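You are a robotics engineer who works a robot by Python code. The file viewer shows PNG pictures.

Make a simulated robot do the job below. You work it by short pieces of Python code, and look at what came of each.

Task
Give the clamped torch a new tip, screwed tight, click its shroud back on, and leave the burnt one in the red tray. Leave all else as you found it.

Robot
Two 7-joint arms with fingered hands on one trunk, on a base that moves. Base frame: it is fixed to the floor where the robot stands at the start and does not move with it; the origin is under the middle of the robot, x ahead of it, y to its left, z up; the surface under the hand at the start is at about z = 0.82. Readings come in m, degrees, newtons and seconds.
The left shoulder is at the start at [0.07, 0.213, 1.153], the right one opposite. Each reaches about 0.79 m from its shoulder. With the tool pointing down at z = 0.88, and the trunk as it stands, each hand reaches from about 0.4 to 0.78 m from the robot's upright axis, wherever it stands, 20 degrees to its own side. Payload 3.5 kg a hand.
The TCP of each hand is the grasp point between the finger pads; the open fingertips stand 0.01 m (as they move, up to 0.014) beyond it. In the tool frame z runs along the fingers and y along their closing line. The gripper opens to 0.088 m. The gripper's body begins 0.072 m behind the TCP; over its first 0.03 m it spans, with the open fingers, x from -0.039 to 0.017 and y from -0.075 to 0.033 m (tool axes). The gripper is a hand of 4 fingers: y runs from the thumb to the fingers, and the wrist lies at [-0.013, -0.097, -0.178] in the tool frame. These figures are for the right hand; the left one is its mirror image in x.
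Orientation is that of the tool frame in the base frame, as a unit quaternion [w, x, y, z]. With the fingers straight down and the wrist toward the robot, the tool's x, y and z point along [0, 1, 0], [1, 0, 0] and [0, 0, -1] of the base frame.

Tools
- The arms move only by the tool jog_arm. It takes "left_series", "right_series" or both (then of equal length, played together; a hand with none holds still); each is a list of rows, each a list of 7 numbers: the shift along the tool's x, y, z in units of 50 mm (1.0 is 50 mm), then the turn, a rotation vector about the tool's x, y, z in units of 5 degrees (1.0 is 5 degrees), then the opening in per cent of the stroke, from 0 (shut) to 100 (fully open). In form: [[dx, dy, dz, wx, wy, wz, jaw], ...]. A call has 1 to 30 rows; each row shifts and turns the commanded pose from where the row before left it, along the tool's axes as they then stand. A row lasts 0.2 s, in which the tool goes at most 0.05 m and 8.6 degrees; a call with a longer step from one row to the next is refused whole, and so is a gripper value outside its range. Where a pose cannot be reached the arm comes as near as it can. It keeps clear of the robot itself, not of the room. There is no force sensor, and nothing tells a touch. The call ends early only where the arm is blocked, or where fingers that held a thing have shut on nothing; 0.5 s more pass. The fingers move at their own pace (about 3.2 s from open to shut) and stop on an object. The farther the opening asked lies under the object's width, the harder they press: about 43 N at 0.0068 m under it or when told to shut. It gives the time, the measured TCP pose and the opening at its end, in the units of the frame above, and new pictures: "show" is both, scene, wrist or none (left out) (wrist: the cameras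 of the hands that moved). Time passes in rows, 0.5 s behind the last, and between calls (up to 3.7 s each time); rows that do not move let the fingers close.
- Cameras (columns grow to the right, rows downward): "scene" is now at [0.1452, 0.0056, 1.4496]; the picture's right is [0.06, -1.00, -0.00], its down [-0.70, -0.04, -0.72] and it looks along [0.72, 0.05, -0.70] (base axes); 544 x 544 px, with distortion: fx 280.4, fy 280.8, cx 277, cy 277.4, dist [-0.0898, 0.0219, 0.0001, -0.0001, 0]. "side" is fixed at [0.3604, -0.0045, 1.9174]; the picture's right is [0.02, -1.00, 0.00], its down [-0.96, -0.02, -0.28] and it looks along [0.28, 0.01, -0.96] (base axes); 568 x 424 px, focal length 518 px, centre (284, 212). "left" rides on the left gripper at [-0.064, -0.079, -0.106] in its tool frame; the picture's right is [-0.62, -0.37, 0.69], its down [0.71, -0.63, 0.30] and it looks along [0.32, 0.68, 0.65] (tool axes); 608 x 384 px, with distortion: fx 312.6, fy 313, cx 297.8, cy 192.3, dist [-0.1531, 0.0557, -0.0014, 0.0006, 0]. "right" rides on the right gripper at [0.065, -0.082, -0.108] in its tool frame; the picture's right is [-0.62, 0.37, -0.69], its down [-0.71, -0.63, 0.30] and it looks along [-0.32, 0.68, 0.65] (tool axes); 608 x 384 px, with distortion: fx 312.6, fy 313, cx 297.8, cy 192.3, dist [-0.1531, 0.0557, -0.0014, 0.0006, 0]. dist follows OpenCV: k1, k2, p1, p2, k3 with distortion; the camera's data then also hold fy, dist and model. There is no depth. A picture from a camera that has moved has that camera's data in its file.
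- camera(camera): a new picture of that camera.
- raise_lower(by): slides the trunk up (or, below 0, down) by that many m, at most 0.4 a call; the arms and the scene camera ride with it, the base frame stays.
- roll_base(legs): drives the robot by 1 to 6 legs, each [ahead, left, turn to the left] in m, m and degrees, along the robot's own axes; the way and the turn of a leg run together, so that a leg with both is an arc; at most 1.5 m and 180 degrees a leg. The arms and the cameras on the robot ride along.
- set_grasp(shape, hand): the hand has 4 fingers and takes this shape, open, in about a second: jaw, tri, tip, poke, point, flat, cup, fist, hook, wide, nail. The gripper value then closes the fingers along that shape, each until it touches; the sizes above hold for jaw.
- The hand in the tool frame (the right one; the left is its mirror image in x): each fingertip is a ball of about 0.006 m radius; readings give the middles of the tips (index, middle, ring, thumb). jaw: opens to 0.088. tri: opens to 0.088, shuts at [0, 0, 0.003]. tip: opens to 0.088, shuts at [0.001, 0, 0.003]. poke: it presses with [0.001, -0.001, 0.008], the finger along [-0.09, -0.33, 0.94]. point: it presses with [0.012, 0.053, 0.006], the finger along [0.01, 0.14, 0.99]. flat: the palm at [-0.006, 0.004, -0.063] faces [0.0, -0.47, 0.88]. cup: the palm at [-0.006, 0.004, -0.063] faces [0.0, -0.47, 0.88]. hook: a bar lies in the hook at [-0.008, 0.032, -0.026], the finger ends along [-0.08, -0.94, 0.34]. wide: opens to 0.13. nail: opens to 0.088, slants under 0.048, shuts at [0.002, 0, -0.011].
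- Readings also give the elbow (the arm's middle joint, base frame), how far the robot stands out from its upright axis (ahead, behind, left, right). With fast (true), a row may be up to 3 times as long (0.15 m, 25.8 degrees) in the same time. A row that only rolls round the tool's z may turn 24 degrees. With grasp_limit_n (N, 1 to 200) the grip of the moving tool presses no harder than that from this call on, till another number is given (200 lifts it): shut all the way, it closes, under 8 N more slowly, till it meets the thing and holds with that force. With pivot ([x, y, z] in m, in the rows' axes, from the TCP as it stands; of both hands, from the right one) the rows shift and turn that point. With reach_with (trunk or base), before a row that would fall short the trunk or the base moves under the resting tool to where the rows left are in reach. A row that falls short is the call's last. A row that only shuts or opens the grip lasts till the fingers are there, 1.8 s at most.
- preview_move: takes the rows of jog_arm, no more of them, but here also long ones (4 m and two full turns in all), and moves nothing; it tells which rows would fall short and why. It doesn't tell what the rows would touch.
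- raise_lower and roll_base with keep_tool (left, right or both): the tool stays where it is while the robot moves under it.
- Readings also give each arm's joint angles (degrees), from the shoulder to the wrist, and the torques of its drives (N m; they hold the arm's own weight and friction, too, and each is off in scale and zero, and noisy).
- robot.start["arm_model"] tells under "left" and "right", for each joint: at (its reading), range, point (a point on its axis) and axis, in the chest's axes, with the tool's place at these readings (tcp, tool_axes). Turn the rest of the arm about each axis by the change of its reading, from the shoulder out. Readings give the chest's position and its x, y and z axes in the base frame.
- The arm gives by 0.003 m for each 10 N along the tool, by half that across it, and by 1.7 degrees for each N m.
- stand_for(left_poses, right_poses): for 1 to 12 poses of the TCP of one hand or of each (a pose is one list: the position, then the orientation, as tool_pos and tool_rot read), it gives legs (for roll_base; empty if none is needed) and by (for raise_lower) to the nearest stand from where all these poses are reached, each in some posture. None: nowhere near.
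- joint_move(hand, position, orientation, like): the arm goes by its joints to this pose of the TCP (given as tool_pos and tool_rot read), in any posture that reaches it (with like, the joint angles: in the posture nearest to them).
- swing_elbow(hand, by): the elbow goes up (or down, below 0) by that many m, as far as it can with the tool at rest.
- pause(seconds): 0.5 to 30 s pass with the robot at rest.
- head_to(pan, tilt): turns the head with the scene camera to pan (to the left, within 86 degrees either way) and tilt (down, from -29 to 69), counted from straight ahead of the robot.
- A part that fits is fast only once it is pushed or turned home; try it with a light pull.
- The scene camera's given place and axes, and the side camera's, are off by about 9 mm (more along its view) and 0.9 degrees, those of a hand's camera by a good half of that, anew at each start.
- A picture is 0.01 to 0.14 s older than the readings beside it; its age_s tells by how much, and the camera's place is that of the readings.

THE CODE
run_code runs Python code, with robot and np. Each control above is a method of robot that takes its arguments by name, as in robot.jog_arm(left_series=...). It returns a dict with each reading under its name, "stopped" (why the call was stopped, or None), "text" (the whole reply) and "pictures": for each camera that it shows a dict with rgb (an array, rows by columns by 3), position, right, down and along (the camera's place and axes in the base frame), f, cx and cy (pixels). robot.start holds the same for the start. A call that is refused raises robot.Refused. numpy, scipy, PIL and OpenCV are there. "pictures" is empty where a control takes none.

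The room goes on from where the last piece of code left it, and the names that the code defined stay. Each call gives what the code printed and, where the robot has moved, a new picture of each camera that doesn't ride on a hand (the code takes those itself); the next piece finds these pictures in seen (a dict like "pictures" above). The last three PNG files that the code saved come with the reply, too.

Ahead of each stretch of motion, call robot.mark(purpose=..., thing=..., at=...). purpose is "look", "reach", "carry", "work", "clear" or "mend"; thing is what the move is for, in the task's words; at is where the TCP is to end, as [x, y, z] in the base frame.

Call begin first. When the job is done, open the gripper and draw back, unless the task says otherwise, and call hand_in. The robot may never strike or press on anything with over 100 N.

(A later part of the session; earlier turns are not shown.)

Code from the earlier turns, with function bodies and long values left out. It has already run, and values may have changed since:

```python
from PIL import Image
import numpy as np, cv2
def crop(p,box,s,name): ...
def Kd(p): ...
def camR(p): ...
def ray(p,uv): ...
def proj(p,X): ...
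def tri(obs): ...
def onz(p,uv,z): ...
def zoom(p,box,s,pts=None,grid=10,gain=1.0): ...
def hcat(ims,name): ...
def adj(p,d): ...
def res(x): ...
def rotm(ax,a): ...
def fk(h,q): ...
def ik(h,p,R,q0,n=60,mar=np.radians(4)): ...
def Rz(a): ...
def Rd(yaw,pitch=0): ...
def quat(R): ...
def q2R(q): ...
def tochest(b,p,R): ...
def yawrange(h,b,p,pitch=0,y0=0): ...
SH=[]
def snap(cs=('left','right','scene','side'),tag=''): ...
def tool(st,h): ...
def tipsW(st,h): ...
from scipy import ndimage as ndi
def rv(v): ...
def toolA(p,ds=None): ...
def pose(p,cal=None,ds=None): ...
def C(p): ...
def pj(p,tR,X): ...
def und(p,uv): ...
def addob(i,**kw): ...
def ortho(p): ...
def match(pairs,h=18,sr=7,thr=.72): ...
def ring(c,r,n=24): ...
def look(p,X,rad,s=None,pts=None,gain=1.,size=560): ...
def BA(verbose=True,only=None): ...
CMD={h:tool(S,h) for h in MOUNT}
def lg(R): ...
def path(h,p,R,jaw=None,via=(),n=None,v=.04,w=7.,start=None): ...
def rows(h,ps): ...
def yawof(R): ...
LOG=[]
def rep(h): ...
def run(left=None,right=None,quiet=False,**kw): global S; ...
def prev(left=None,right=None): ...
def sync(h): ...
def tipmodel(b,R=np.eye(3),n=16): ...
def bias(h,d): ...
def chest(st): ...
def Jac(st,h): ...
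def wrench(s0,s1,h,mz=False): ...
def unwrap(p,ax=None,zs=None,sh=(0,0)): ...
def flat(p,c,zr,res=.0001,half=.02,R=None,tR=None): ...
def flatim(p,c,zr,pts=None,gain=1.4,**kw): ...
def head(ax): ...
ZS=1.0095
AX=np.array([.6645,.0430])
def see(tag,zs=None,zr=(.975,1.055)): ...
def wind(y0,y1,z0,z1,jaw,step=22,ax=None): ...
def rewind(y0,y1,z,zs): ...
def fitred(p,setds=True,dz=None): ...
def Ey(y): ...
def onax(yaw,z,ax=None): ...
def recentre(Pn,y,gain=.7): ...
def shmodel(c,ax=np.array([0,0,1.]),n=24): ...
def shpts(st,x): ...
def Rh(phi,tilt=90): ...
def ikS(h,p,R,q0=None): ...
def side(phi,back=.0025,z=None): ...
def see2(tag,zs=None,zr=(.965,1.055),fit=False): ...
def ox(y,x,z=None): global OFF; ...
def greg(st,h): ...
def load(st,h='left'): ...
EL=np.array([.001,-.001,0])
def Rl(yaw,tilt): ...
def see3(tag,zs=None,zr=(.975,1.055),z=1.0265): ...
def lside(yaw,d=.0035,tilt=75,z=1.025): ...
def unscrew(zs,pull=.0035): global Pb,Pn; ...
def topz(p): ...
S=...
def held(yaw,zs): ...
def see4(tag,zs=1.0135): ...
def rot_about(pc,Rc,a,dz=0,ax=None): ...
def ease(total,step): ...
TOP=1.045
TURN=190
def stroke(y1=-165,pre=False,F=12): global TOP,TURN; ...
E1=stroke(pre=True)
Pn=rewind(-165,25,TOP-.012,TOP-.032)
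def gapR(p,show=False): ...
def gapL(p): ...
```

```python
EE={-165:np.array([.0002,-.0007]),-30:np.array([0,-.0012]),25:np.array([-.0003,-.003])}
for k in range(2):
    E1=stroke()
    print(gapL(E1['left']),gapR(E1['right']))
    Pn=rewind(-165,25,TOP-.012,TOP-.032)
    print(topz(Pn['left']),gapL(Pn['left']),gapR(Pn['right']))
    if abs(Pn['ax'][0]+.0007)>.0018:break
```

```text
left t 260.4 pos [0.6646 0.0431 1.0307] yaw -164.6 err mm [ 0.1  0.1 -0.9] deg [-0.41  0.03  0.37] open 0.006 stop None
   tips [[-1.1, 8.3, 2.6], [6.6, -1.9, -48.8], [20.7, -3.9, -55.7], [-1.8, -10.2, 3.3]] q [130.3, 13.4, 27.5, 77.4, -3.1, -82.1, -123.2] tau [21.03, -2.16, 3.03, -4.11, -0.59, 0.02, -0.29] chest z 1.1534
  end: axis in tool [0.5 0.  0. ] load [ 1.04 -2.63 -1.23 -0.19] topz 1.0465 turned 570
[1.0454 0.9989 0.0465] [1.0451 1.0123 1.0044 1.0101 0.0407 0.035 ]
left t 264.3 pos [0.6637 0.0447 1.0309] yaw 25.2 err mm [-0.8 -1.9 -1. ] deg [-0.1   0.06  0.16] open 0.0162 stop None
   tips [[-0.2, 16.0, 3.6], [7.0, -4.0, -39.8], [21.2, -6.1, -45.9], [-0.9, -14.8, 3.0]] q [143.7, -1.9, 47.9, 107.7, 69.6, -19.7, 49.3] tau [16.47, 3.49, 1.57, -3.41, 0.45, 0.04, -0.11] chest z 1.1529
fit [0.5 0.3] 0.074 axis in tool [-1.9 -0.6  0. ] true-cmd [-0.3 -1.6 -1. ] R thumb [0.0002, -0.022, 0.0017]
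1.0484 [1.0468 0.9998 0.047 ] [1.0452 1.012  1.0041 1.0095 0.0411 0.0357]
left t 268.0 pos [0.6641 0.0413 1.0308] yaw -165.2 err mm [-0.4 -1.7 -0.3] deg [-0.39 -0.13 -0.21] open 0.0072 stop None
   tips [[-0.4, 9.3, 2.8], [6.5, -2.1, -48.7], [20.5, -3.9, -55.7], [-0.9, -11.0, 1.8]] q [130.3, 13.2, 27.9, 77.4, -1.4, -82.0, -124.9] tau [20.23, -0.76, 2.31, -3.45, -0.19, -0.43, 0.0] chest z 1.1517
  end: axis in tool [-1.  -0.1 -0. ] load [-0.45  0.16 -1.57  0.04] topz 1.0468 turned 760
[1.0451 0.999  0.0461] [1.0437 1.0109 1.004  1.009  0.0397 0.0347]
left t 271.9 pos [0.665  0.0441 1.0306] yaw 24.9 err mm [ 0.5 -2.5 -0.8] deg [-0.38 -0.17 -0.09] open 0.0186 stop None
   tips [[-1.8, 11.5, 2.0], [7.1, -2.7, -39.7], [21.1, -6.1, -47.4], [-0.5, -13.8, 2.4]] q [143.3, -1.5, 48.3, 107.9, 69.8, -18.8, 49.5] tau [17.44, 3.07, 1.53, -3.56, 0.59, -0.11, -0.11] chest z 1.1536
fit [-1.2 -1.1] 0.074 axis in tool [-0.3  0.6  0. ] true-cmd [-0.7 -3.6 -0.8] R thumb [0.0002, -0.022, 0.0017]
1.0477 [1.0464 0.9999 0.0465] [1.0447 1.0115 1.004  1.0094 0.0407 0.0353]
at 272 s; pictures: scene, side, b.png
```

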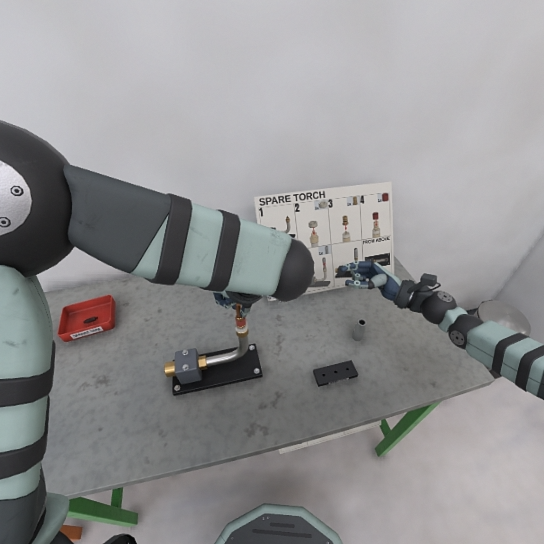

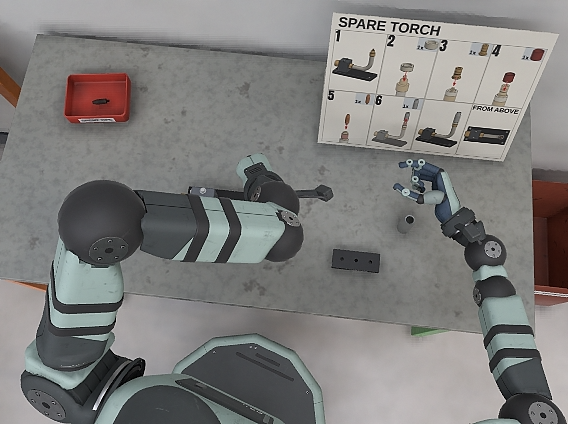

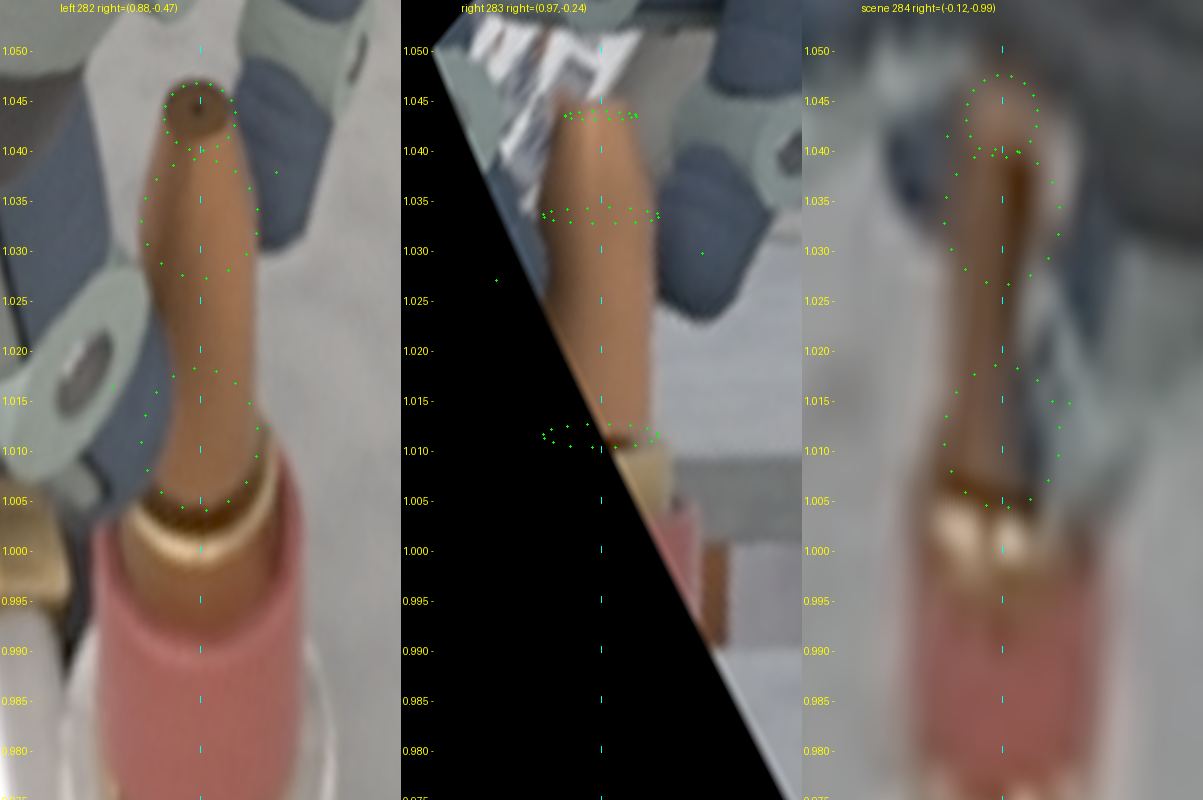

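```python
for k in range(3):
    E1=stroke()
    print(gapL(E1['left']),gapR(E1['right']))
    th=S['left_fingertips']
    if abs(th[3][0]-th[0][0])>.004 or th[0][1]-th[3][1]<.015:print('thumb gave');Pn=see('x',TOP-.032);break
    Pn=rewind(-165,25,TOP-.012,TOP-.032)
    print(topz(Pn['left']),gapL(Pn['left']),gapR(Pn['right']))
    if abs(Pn['ax'][0]+.0007)>.0018:break
```

```text
left t 275.3 pos [0.6652 0.0411 1.0298] yaw -165.0 err mm [ 0.7 -1.9 -0.8] deg [-0.32 -0.04 -0.05] open 0.0127 stop None
   tips [[-0.8, 8.5, 1.9], [6.6, -1.6, -50.0], [21.3, -4.3, -55.6], [-1.5, -9.7, 2.6]] q [130.0, 13.0, 27.1, 77.1, -4.4, -82.2, -122.5] tau [20.47, -1.9, 2.7, -3.76, -0.3, -0.39, -0.05] chest z 1.1544
  end: axis in tool [-0.7  0.  -0. ] load [-0.45 -0.51 -0.85  0.  ] topz 1.0461 turned 950
[1.0445 0.999  0.0455] [1.0432 1.0109 1.0042 1.0092 0.039  0.034 ]
left t 279.0 pos [0.6632 0.0438 1.0294] yaw 25.2 err mm [-1.3 -2.8 -1.5] deg [-0.12 -0.19  0.16] open 0.0175 stop None
   tips [[0.3, 12.2, 2.7], [6.8, -3.7, -39.7], [20.6, -5.8, -47.3], [-0.4, -11.3, 2.4]] q [143.7, -2.0, 48.1, 108.0, 69.7, -19.4, 49.8] tau [16.46, 3.5, 1.53, -3.34, 0.46, -0.02, -0.1] chest z 1.1524
fit [0.1 0.5] 0.074 axis in tool [-1.7  0.5  0. ] true-cmd [-1.2 -2.3 -1.5] R thumb [0.0002, -0.022, 0.0017]
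1.0470000000000002 [1.0458 1.     0.0458] [1.0436 1.0105 1.0033 1.009  0.0403 0.0346]
left t 283.3 pos [0.6647 0.0412 1.0294] yaw -165.0 err mm [ 0.2 -1.8 -0.7] deg [-0.23 -0.11  0.02] open 0.0077 stop None
   tips [[-0.6, 8.7, 2.9], [7.8, -2.2, -49.2], [20.8, -2.4, -55.0], [-0.9, -11.0, 1.6]] q [130.1, 13.1, 27.7, 77.4, -1.8, -81.8, -124.4] tau [23.19, 0.07, 2.53, -3.51, -0.32, -0.56, 0.02] chest z 1.1533
  end: axis in tool [-1.1  0.4 -0. ] load [-0.34  0.01  1.47  0.05] topz 1.046 turned 1140
[1.0442 0.9991 0.0451] [1.0431 1.0111 1.0046 1.0094 0.0385 0.0337]
left t 287.3 pos [0.6632 0.0444 1.0298] yaw 24.9 err mm [-1.3 -2.2 -0.6] deg [-0.16 -0.04 -0.09] open 0.018 stop None
   tips [[0.0, 14.0, 2.7], [7.2, -3.1, -39.1], [21.0, -7.5, -46.1], [-0.1, -15.0, 2.1]] q [143.5, -2.0, 48.0, 107.9, 69.5, -19.3, 49.5] tau [17.33, 3.66, 1.68, -3.55, 0.59, -0.04, -0.01] chest z 1.152
fit [-0.2 -0.9] 0.074 axis in tool [-1.1  1.1  0. ] true-cmd [-1.5 -3.1 -0.6] R thumb [0.0002, -0.022, 0.0017]
1.06 [1.0458 1.0002 0.0456] [1.0431 1.0102 1.0039 1.0091 0.0392 0.034 ]
left t 291.2 pos [0.6647 0.0404 1.029 ] yaw -165.5 err mm [ 0.2 -2.6 -0.5] deg [-0.21 -0.27 -0.46] open 0.0088 stop None
   tips [[-1.2, 9.3, 3.1], [7.1, -3.0, -49.2], [21.3, -4.5, -55.3], [-2.5, -10.5, 1.5]] q [130.1, 12.9, 27.6, 77.2, -1.7, -82.0, -124.8] tau [21.48, -0.77, 2.1, -2.85, -0.3, -0.65, -0.08] chest z 1.1529
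  end: axis in tool [-0.8  0.7 -0. ] load [-1.19  0.51 -1.28 -0.09] topz 1.0451000000000001 turned 1330
[1.0441 0.999  0.0451] [1.0425 1.0114 1.0026 1.0096 0.0399 0.0329]
left t 295.3 pos [0.6634 0.0442 1.0291] yaw 25.0 err mm [-1.1 -2.4 -0.7] deg [-0.03 -0.25  0.  ] open 0.0154 stop None
   tips [[-0.2, 13.0, 3.4], [7.2, -3.5, -40.1], [21.5, -6.0, -47.0], [0.4, -13.2, 2.1]] q [143.5, -2.0, 48.0, 107.8, 69.6, -19.2, 49.5] tau [16.47, 3.32, 1.71, -3.44, 0.5, -0.02, -0.11] chest z 1.1514
fit [ 0.5 -0.3] 0.072 axis in tool [-1.1  0.2  0. ] true-cmd [-0.6 -2.7 -0.7] R thumb [0.0002, -0.022, 0.0017]
1.0461 [1.0449 1.0001 0.0448] [1.0428 1.0107 1.0029 1.0089 0.0399 0.0339]
at 295 s; pictures: scene, side, b.png
```

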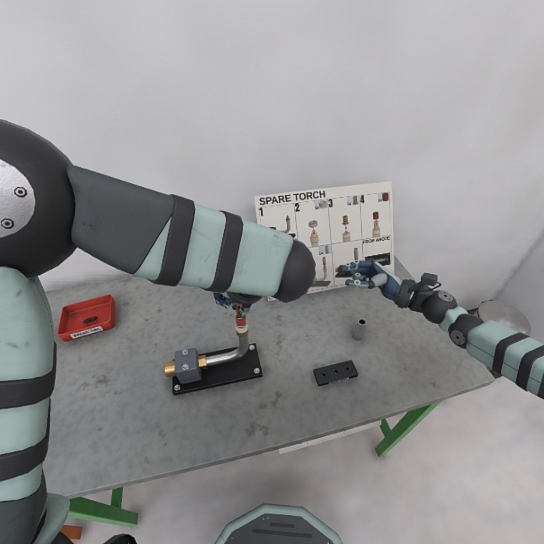

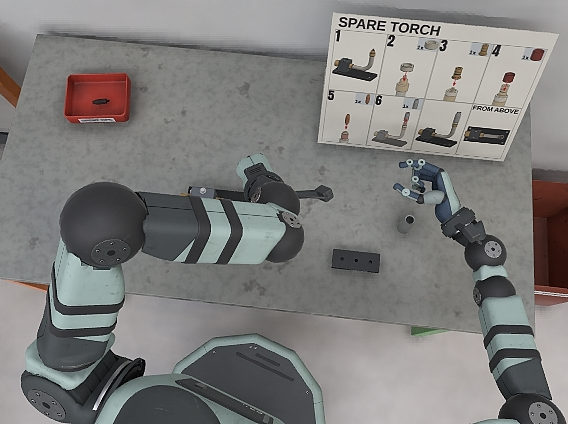

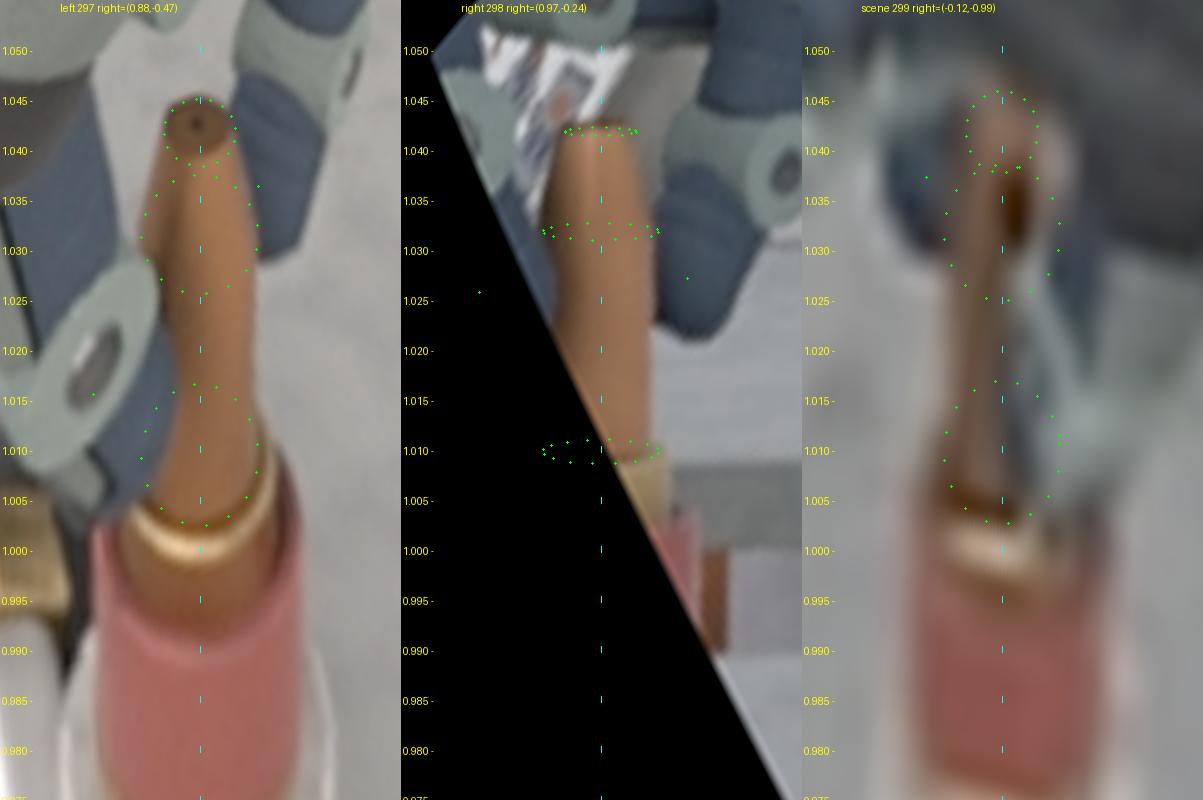

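```python
z=TOP-.012
assert run(left=[(*CMD['left'],0)]+wind(25,-65,z,z-.0003,0,step=18),grasp_limit_n=14)
TURN+=90
A1=snap(('left','right'),'near seat')
def fz(p):return zoom(p,(255,205,385,315),4,gain=1.5)
hcat([fz(E1['left']),fz(A1['left'])],'b.png');print(load(S)[0])
```

```text
left t 298.0 pos [0.6645 0.0418 1.028 ] yaw -65.4 err mm [-0.6 -2.6 -1.5] deg [-0.2  -0.16 -0.4 ] open 0.008 stop None
   tips [[-0.7, 9.6, 3.1], [7.0, -2.0, -49.9], [20.7, -4.4, -54.4], [-2.7, -10.5, 3.0]] q [144.3, 34.9, 39.9, 118.7, 26.7, -7.8, -48.2] tau [16.28, -3.5, 3.61, -2.96, -0.68, -0.07, 0.04] chest z 1.1529
[-0.02 -2.65 -3.71  0.08]
at 298 s; pictures: scene, side, b.png
```

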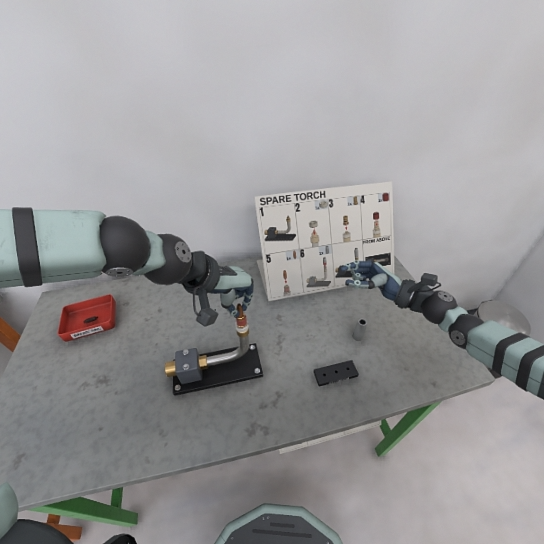

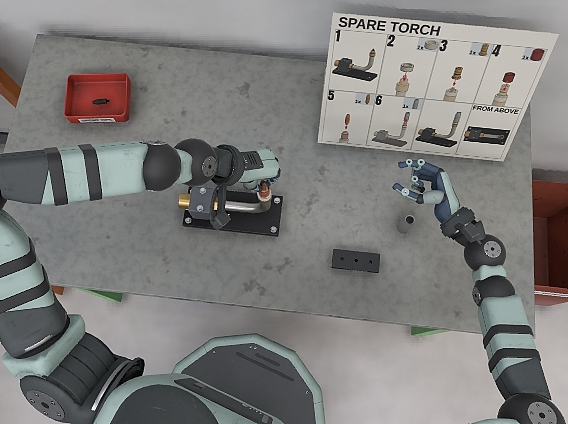

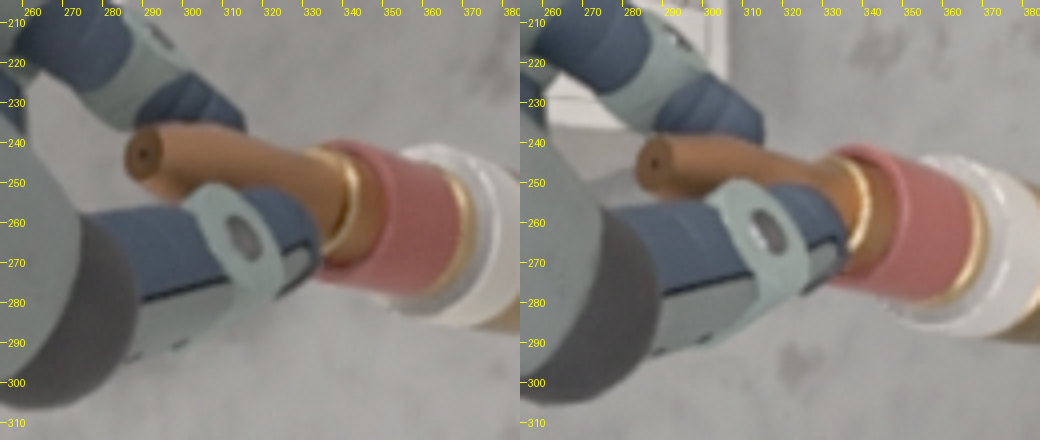

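```python
assert run(left=wind(-65,-85,z-.0003,z-.0003,0,step=10))
TURN+=20
A2=snap(('left','right'),'at seat')
hcat([fz(E1['left']),fz(A1['left']),fz(A2['left'])],'b.png');print(load(S)[0])
for p in (A1['left'],A2['left']):
    b,q=fitred(p);t,R=toolA(p);print((np.r_[AX,t[2]]-t)@R*1e3,gapL(p))
```

```text
left t 299.3 pos [0.665  0.043  1.0292] yaw -85.3 err mm [-0.1 -1.1 -0.3] deg [-0.11 -0.   -0.3 ] open 0.0065 stop None
   tips [[-0.7, 9.6, 3.1], [7.0, -2.0, -49.9], [20.7, -4.4, -54.4], [-0.8, -9.9, 2.7]] q [141.5, 36.0, 38.1, 111.8, 19.7, -22.1, -68.1] tau [15.99, -4.82, 3.58, -3.5, -0.54, 0.18, -0.05] chest z 1.1537
[ 1.32 -2.55 -4.07  0.04]
[0.11395265 0.71204247 0.00321191] [1.0439 0.9992 0.0447]
[1.23007283 0.90383512 0.00170554] [1.0442 0.9994 0.0448]
at 299 s; pictures: scene, side, b.png
```

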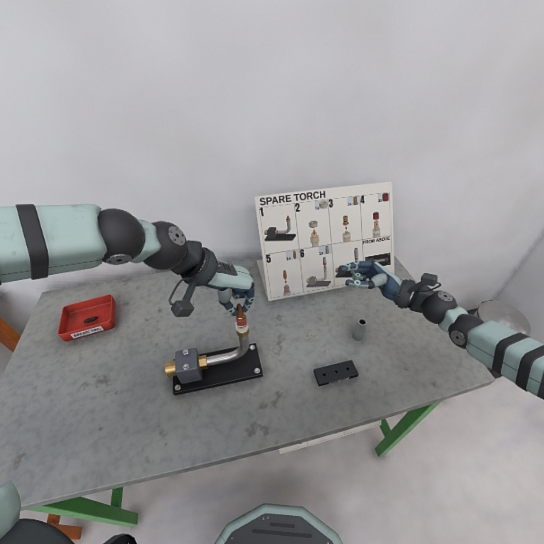

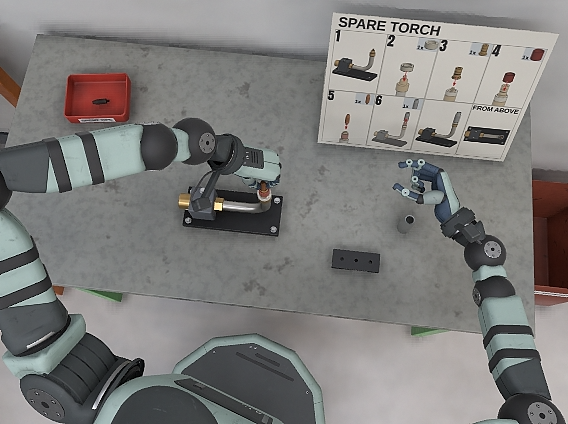

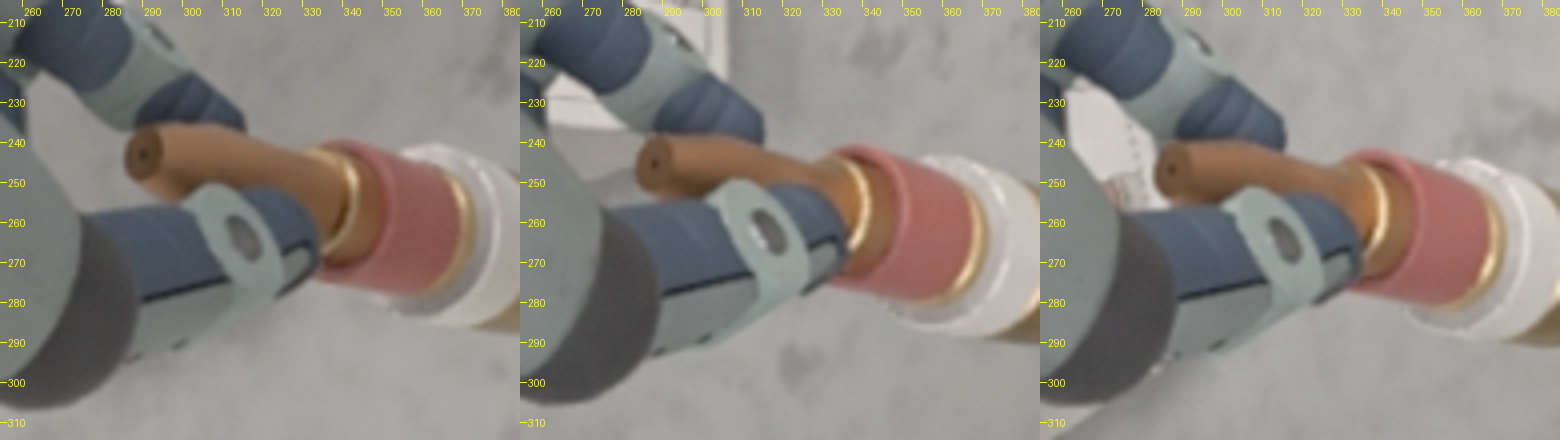

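```python
assert run(left=wind(-85,-125,z-.0003,z-.0004,0,step=14))
TURN+=40
A3=snap(('left','right'),'at seat')
hcat([fz(A1['left']),fz(A2['left']),fz(A3['left'])],'b.png');print(load(S)[0])
for p in (A3['left'],):
    b,q=fitred(p);t,R=toolA(p);print((np.r_[AX,t[2]]-t)@R*1e3,gapL(p))
```

```text
left t 300.9 pos [0.6648 0.0433 1.0284] yaw -125.3 err mm [-0.1 -0.1 -1. ] deg [-0.07  0.14 -0.28] open 0.0063 stop None
   tips [[-7.3, 4.5, 3.7], [7.0, -2.0, -49.9], [20.7, -4.4, -54.4], [0.8, -8.9, 1.9]] q [135.1, 28.0, 34.5, 94.4, 9.1, -54.2, -98.9] tau [19.49, -4.01, 4.47, -4.08, -1.1, 0.23, -0.3] chest z 1.1522
[ 1.69 -3.7  -0.56 -0.22]
[2.09687806e+00 1.57895562e+00 1.24037519e-03] [1.0443 0.9996 0.0447]
at 301 s; pictures: scene, side, b.png
```

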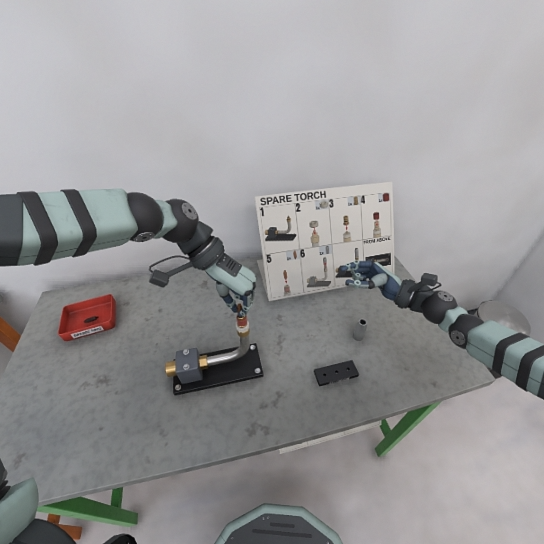

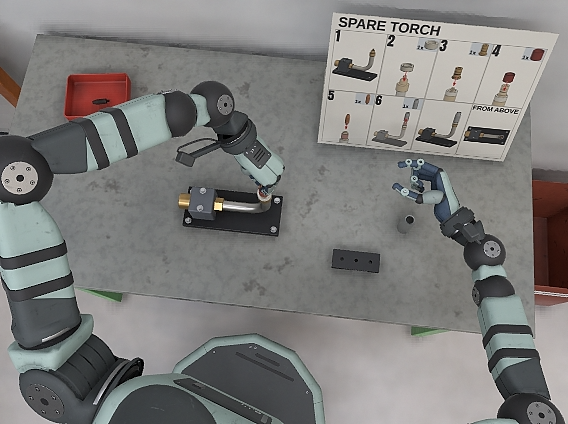

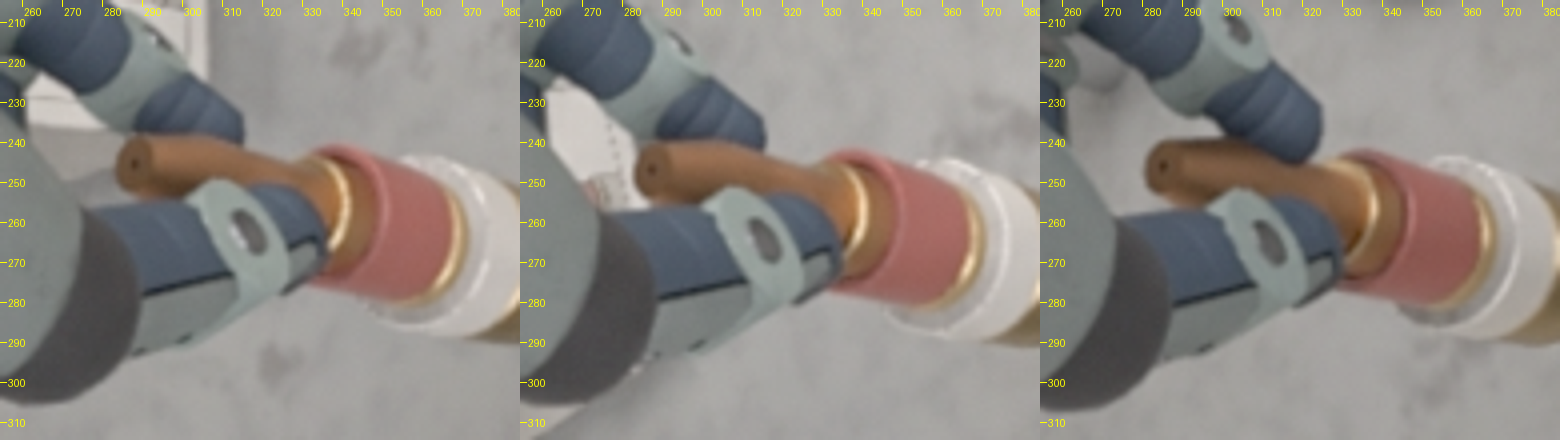

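```python
for i,(h,c,s) in enumerate(LOG):
    if h=='right' and i>25:
        t,R=tool(s,'right')
        print(i,s['t'],c[0].round(4),np.degrees(np.arctan2(c[1][1,2],c[1][0,2])).round(),((t-c[0])*1e3).round(1),(np.array(s['right_fingertips'])[[0,3]]*1e3).round(1).tolist(),s['right_joint angles'])
for i in(38,45,50,53,55):
    s=LOG[i][2];t,R=tool(s,'right');print(i,((np.r_[AX,t[2]]-t)@R*1e3).round(1),(np.array(s['right_fingertips'])[[0,3]]*1e3).round(1).tolist())
for i in range(46,56):
    s=LOG[i][2];t,R=tool(s,'left');c=LOG[i][1];print(i,((np.r_[AX,1.024]-t)@R*1e3).round(1),((np.r_[AX,1.024]-EL-c[0])@c[1]*1e3).round(1),(np.array(s['left_fingertips'])[[0,3]]*1e3).round(1).tolist())
rep('right')
for phi in(120,110,100,90,70,60,50,40,30):
    q,e,el=ikS('right',*side(phi,.003,1.021));print(phi,np.degrees(q).round(),round(e,4),el.round(2))
print(robot.start['arm_model']['right']['range'])
```

```text
30 89.5 [ 0.645  -0.255   0.8485] 0.0 [-3.1 -0.8 -0.5] [[8.5, 16.7, 4.1], [0.1, -16.3, 1.6]] [103.3, 39.6, 50.3, 89.8, 22.2, -1.5, -74.4]
31 92.3 [ 0.645 -0.255  0.92 ] 0.0 [-2.9  0.6 -2. ] [[8.4, 35.6, 4.7], [-0.6, -35.1, 3.0]] [113.7, 40.8, 50.9, 93.7, 29.2, -5.9, -70.2]
32 96.5 [ 0.6474 -0.004   1.0075] 70.0 [-0.3  2.4 -0.8] [[-0.1, 23.1, 3.5], [-0.4, -24.2, 3.1]] [72.0, 41.4, 74.9, 114.2, -25.5, 13.4, -23.9]
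33 98.4 [0.6636 0.0407 1.0085] 70.0 [-1.  -2.4  0.3] [[0.0, 20.0, 3.9], [0.4, -20.1, 1.4]] [71.8, 33.3, 75.4, 110.9, -25.9, 18.2, -24.1]
34 100.1 [0.6636 0.0407 1.0085] 70.0 [-0.   1.3  4.3] [[0.7, 10.0, 1.9], [1.8, -9.9, 1.0]] [71.9, 32.7, 75.6, 110.6, -26.0, 18.6, -24.0]
35 102.3 [0.6636 0.0407 1.0052] 70.0 [-0.6  0.7  1. ] [[0.4, 15.7, 3.7], [-0.7, -15.2, 1.3]] [71.4, 32.6, 75.2, 110.3, -26.3, 18.3, -24.4]
36 103.4 [0.6636 0.0407 1.0045] 70.0 [-0.3  0.5  2.3] [[1.0, 11.0, 3.6], [3.1, -11.6, 1.7]] [70.2, 32.7, 76.6, 110.0, -25.7, 17.8, -25.1]
37 104.8 [0.6629 0.0411 1.0032] 50.0 [0.  0.6 3.9] [[0.1, 11.2, 3.1], [1.5, -9.7, 2.3]] [60.5, 24.4, 77.0, 115.2, -50.2, 41.1, -50.2]
57 147.4 [ 0.69 -0.21  1.02] 75.0 [-1.7  1.4 -0.9] [[-0.1, 21.3, 3.0], [0.2, -22.0, 1.7]] [78.7, 49.4, 75.3, 79.3, -22.4, -30.8, -3.5]
38 [-0.   0.3  2. ] [[1.3, 11.5, 2.5], [1.5, -9.7, 2.3]]
45 [-0.   0.3  1.8] [[0.8, 11.1, 3.4], [1.1, -9.8, 1.8]]
50 [-0.   1.8  1.5] [[0.6, 11.6, 3.3], [0.7, -10.3, 1.4]]
53 [-0.   0.8  2.3] [[0.6, 11.6, 3.3], [0.7, -10.3, 1.4]]
55 [-0.   0.8  1.7] [[0.6, 11.6, 3.3], [0.7, -10.3, 1.4]]
46 [2.8 1.  2.1] [1.9 0.  2.4] [[0.3, 18.6, 3.1], [0.0, -18.4, 3.4]]
47 [  5.1   7.8 -10.1] [0.5 0.  2.1] [[-2.4, 6.4, 0.9], [-2.8, 1.7, -1.3]]
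48 [2.1 0.1 4.9] [ 0.5 -0.   3.8] [[0.2, 18.2, 2.9], [-0.1, -19.0, 1.7]]
49 [0.5 0.6 1.3] [-1.   0.   2.2] [[-0.7, 8.7, 2.5], [-0.2, -9.4, 1.5]]
50 [0.2 2.7 1.3] [-0.5 -0.   5.3] [[-1.3, 11.6, 2.7], [-0.4, -5.0, 0.9]]
51 [0.8 6.  2.3] [-0.5  0.   5.3] [[-0.6, 13.4, 3.4], [0.5, -3.4, 0.4]]
52 [1.  4.2 2.4] [-0.5 -0.   4. ] [[-0.6, 13.4, 3.4], [0.5, -3.4, 0.4]]
53 [1.8 4.4 1.4] [-0.5  0.   4. ] [[-0.6, 13.0, 2.9], [0.5, -3.4, 0.4]]
54 [-0.1  1.3  2.2] [-1.   0.   2.9] [[0.0, 15.8, 2.8], [-0.6, -16.3, 2.0]]
55 [ 1.3 -0.8  2.5] [-0.8  0.   2.9] [[-2.8, 8.6, 4.5], [0.4, -10.0, 2.1]]
right t 300.9 pos [ 0.6877 -0.2083  1.0201] yaw -15.3 err mm [-2.3  1.7  0.1] deg [-0.02  0.29 -0.34] open 0.0326 stop None
   tips [[-0.1, 21.3, 3.0], [-6.8, -2.9, -39.7], [-21.3, -5.6, -47.5], [0.2, -22.0, 1.7]] q [78.6, 49.3, 75.3, 78.9, -22.4, -31.0, -3.4] tau [13.96, 0.97, 6.94, -0.14, -1.32, -0.06, 0.03] chest z 1.1522
120 [ 79.  16.  76.  62. -18. -59.  -3.] 0.0 [ 0.4  -0.25  1.09]
110 [ 80.  23.  74.  76. -18. -43.  -5.] 0.0 [ 0.38 -0.28  1.1 ]
100 [ 81.  28.  73.  87. -19. -27.  -8.] 0.0 [ 0.36 -0.3   1.1 ]
90 [ 80.  32.  72.  97. -20. -11. -11.] 0.0 [ 0.35 -0.31  1.1 ]
70 [ 75.  33.  73. 111. -27.  19. -22.] 0.0 [ 0.34 -0.32  1.08]
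60 [ 71.  31.  74. 116. -35.  33. -31.] 0.0 [ 0.34 -0.3   1.06]
50 [ 65.  25.  74. 117. -51.  45. -48.] 0.0 [ 0.35 -0.28  1.03]
40 [ 58.  15.  76. 116. -74.  50. -72.] 0.0001 [ 0.37 -0.23  0.99]
30 [  35.    4.   97.  113.  -77.   40. -101.] 0.0002 [ 0.32 -0.15  0.91]
[[-66.0, 170.0], [-23.0, 147.0], [-147.0, 147.0], [2.0, 144.0], [-84.0, 84.0], [-115.0, 115.0], [-172.0, 172.0]]
at 301 s; pictures: none, as the robot has not moved
```

```python
robot.mark(purpose='clear',thing='new tip',at=[.686,.19,1.065])
pc,Rc=CMD['left']
assert run(left=[(pc,Rc,30)])
robot.mark(purpose='reach',thing='new tip',at=[.665,.04,1.021])
PK=np.array([.686,.19,1.065]);RK=Rd(-70)
L=path('left',PK,RK,30,via=[pc+[0,0,.06],pc+[0,.03,.065]],n=12)
Rr=path('right',*side(100,.02,1.021),28,via=[(.678,-.05,1.021)],n=12)
print(np.array([p for p,_,_ in L]).round(3).tolist());prev(left=L,right=Rr)
ok=run(left=L,right=Rr)
def see5(tag,z=1.021):
    Pn=snap(('left','right','scene','side'),tag)
    t,R=tool(S,'right');print('grip point in right tool (reading)',((np.r_[AX,z]-t)@R*1e3).round(1))
    pts=np.vstack([tipmodel(np.r_[AX,ZS]),tipsW(S,'right')[[0,3]]])
    hcat([flatim(Pn[c],AX,(.975,1.055),pts,half=.026) for c in('left','right','scene')],'b.png');return Pn
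Pn=see5('right near tip')
hcat([Image.fromarray(Pn[c]['rgb']) for c in('left','right')],'a.png')
```

```text
left t 302.4 pos [0.6644 0.0412 1.0269] yaw -125.2 err mm [-0.5 -2.2 -2.5] deg [-0.14 -0.07 -0.17] open 0.0285 stop None
   tips [[-1.5, 18.7, 3.0], [8.3, -3.4, -39.4], [21.7, -6.8, -47.3], [0.3, -19.9, 2.7]] q [135.1, 27.9, 34.6, 94.3, 9.0, -54.1, -98.8] tau [20.04, -2.22, 3.46, -3.31, -0.47, -0.32, -0.05] chest z 1.1529
[[0.665, 0.044, 1.037], [0.665, 0.045, 1.051], [0.665, 0.052, 1.067], [0.667, 0.065, 1.078], [0.669, 0.083, 1.082], [0.671, 0.1, 1.082], [0.674, 0.118, 1.08], [0.677, 0.135, 1.077], [0.679, 0.152, 1.074], [0.682, 0.17, 1.07], [0.685, 0.183, 1.067], [0.686, 0.19, 1.065]]
every row is in reach
left fingertips at the last pose, as now bent (base frame): [[0.692, 0.169, 1.059], [0.693, 0.193, 1.102], [0.704, 0.2, 1.109], [0.68, 0.206, 1.06]]
right fingertips at the last pose, as now bent (base frame): [[0.688, 0.031, 1.02], [0.672, -0.016, 1.013], [0.67, -0.023, 0.999], [0.646, 0.023, 1.02]]
left t 305.3 pos [0.6873 0.1878 1.0617] yaw -70.1 err mm [ 1.3 -2.2 -3.3] deg [-0.45 -0.08 -0.08] open 0.0279 stop None
   tips [[-1.5, 18.7, 3.0], [8.3, -3.4, -39.4], [21.7, -6.8, -47.3], [0.3, -19.9, 2.7]] q [163.8, 59.7, 27.0, 118.7, 40.0, -25.3, -74.7] tau [11.29, -11.12, 3.89, -2.9, -0.6, -0.25, -0.11] chest z 1.1527
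right t 305.3 pos [0.6697 0.026  1.0189] yaw 9.6 err mm [ 1.7  2.7 -2.1] deg [ 0.09  0.24 -0.37] open 0.0256 stop None
   tips [[1.2, 17.7, 3.0], [-6.8, -2.9, -39.7], [-21.2, -6.2, -46.2], [-0.3, -18.6, 3.0]] q [81.0, 28.3, 71.5, 85.5, -20.0, -28.5, -6.7] tau [16.17, 0.38, 6.79, 0.97, -1.38, -0.03, -0.01] chest z 1.1527
grip point in right tool (reading) [ 2.1 -2.3 17.6]
at 305 s; pictures: scene, side, b.png, a.png
```

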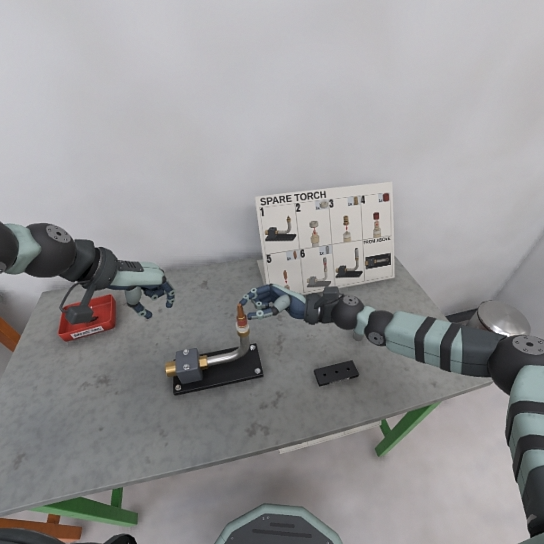

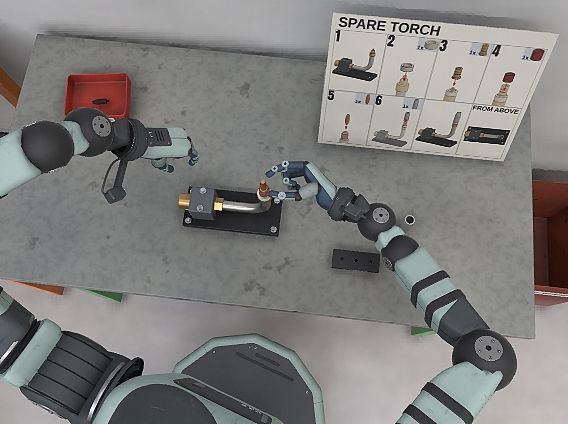

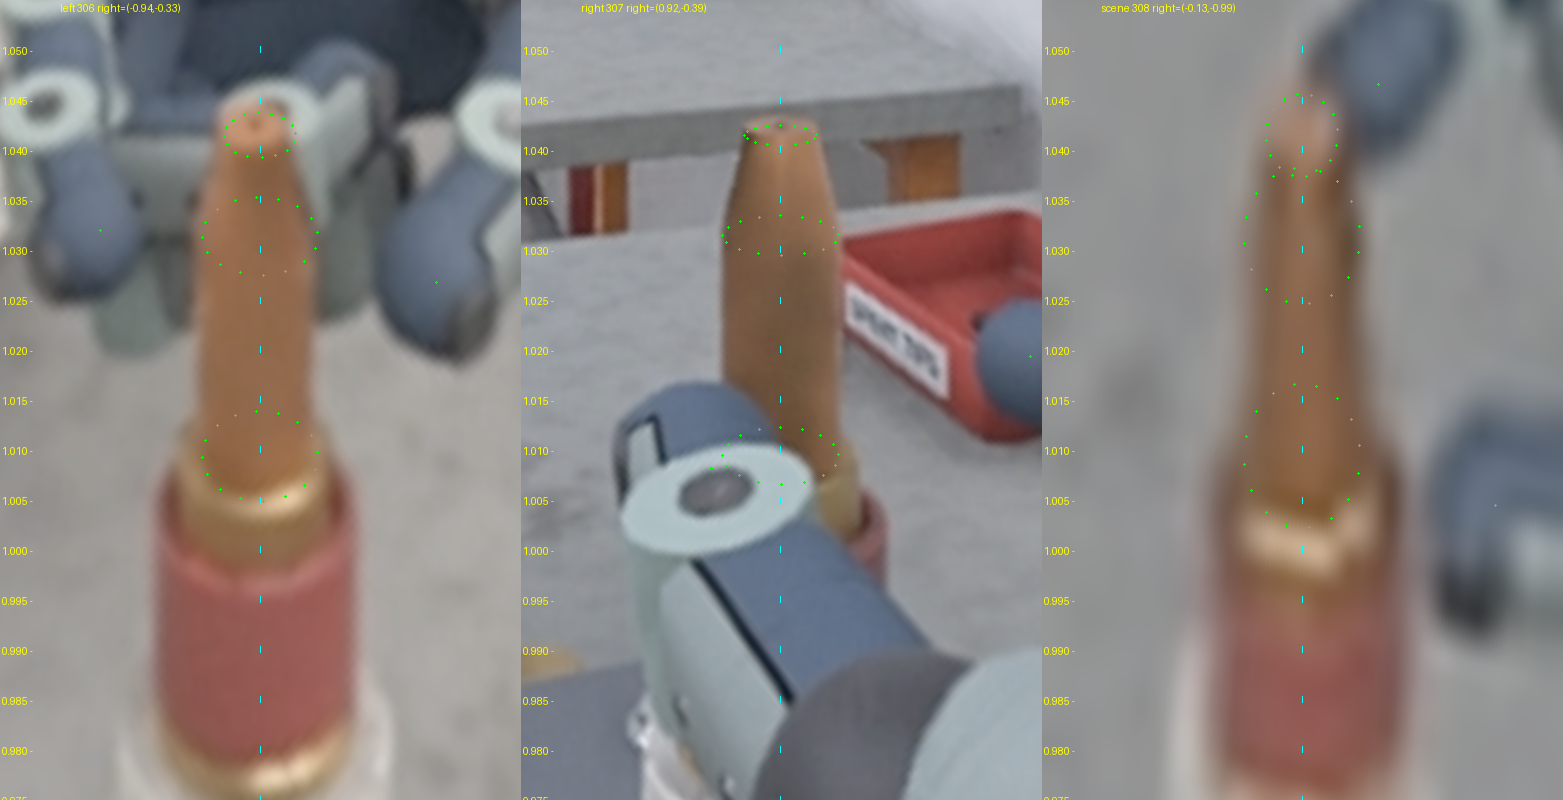

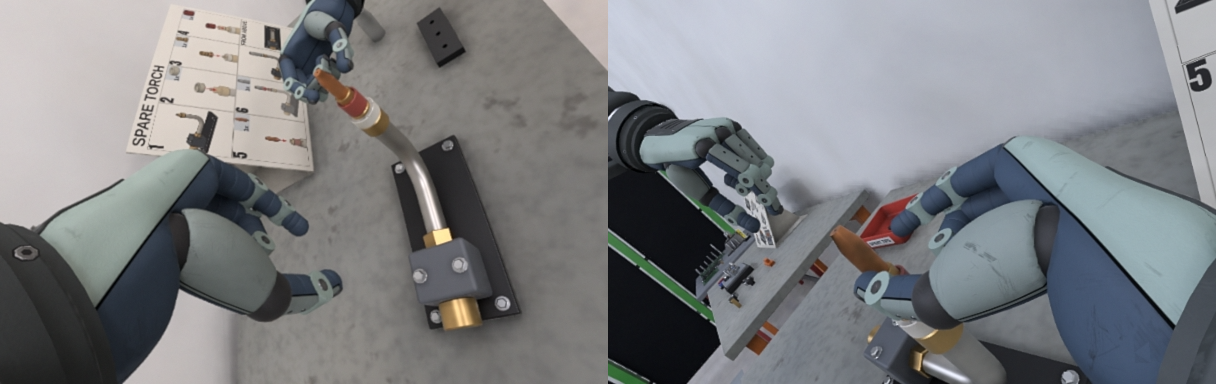

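```python
bias('right',[.0016,.002,-.002])
ZG=1.0205
ok=run(right=path('right',*side(100,.003,ZG),21,n=4))
Pn=see5('right around tip',ZG)
```

```text
right t 307.0 pos [0.6627 0.0403 1.0213] yaw 9.6 err mm [-2.3  0.3  0.8] deg [ 0.09  0.24 -0.37] open 0.0206 stop None
   tips [[0.3, 14.1, 3.1], [-6.8, -2.9, -39.7], [-21.0, -6.3, -46.8], [-0.2, -16.1, 1.9]] q [81.0, 28.2, 72.3, 88.4, -18.6, -25.7, -8.0] tau [15.08, 0.2, 7.27, 0.86, -1.37, -0.08, 0.01] chest z 1.1522
grip point in right tool (reading) [-0.8  2.2  2.4]
at 307 s; pictures: scene, side, b.png
```

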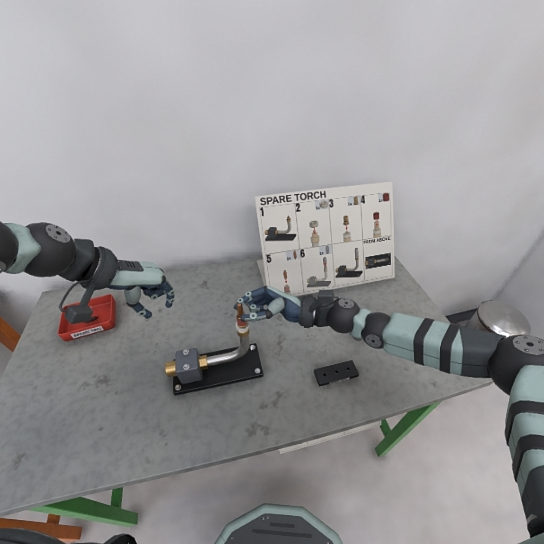

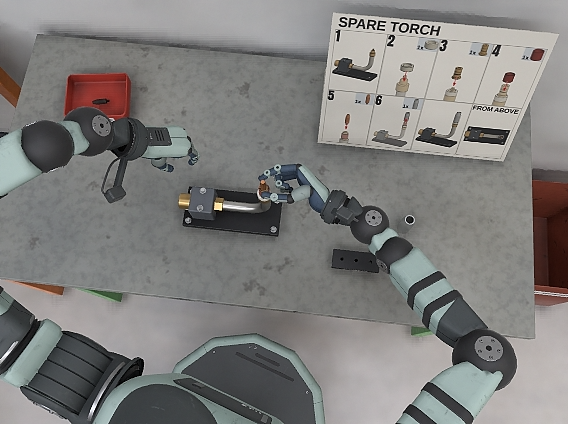

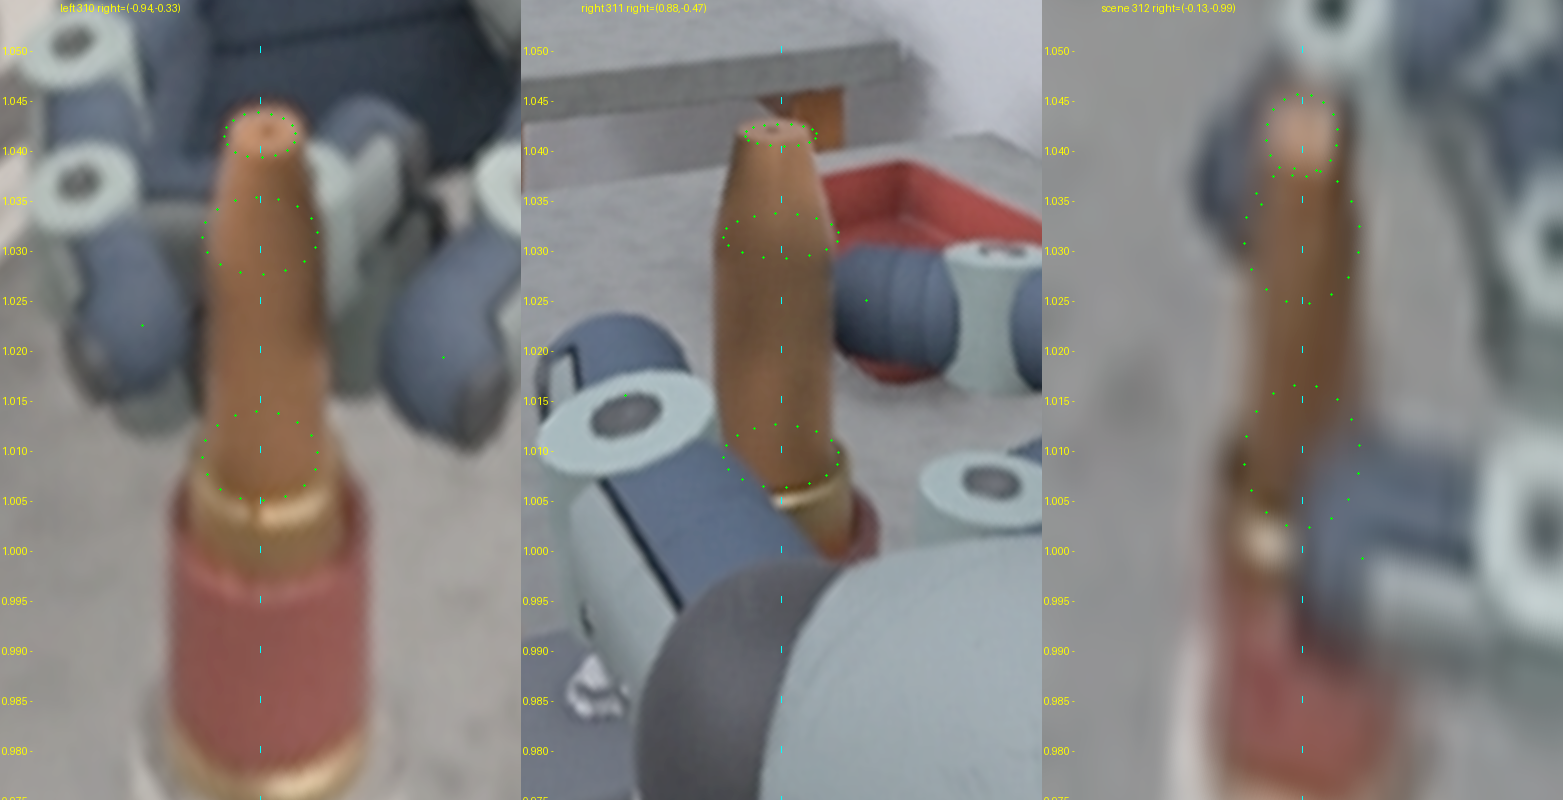

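```python
robot.mark(purpose='work',thing='new tip',at=[.6635,.040,1.0205])
ok=run(right=[(*CMD['right'],0)],grasp_limit_n=22)
T0=see5('right pinched',ZG)
```

```text
right t 308.5 pos [0.6629 0.0405 1.0214] yaw 9.6 err mm [-2.1  0.5  0.9] deg [ 0.07  0.47 -0.37] open 0.0076 stop None
   tips [[0.8, 9.5, 2.8], [-6.6, -3.1, -45.0], [-20.8, -6.5, -50.5], [0.4, -7.2, 2.3]] q [81.0, 28.3, 72.3, 88.4, -18.6, -25.7, -7.9] tau [15.46, 1.13, 7.07, 0.3, -1.5, -0.2, -0.05] chest z 1.1522
grip point in right tool (reading) [-0.9  2.   2.2]
at 309 s; pictures: scene, side, b.png
```

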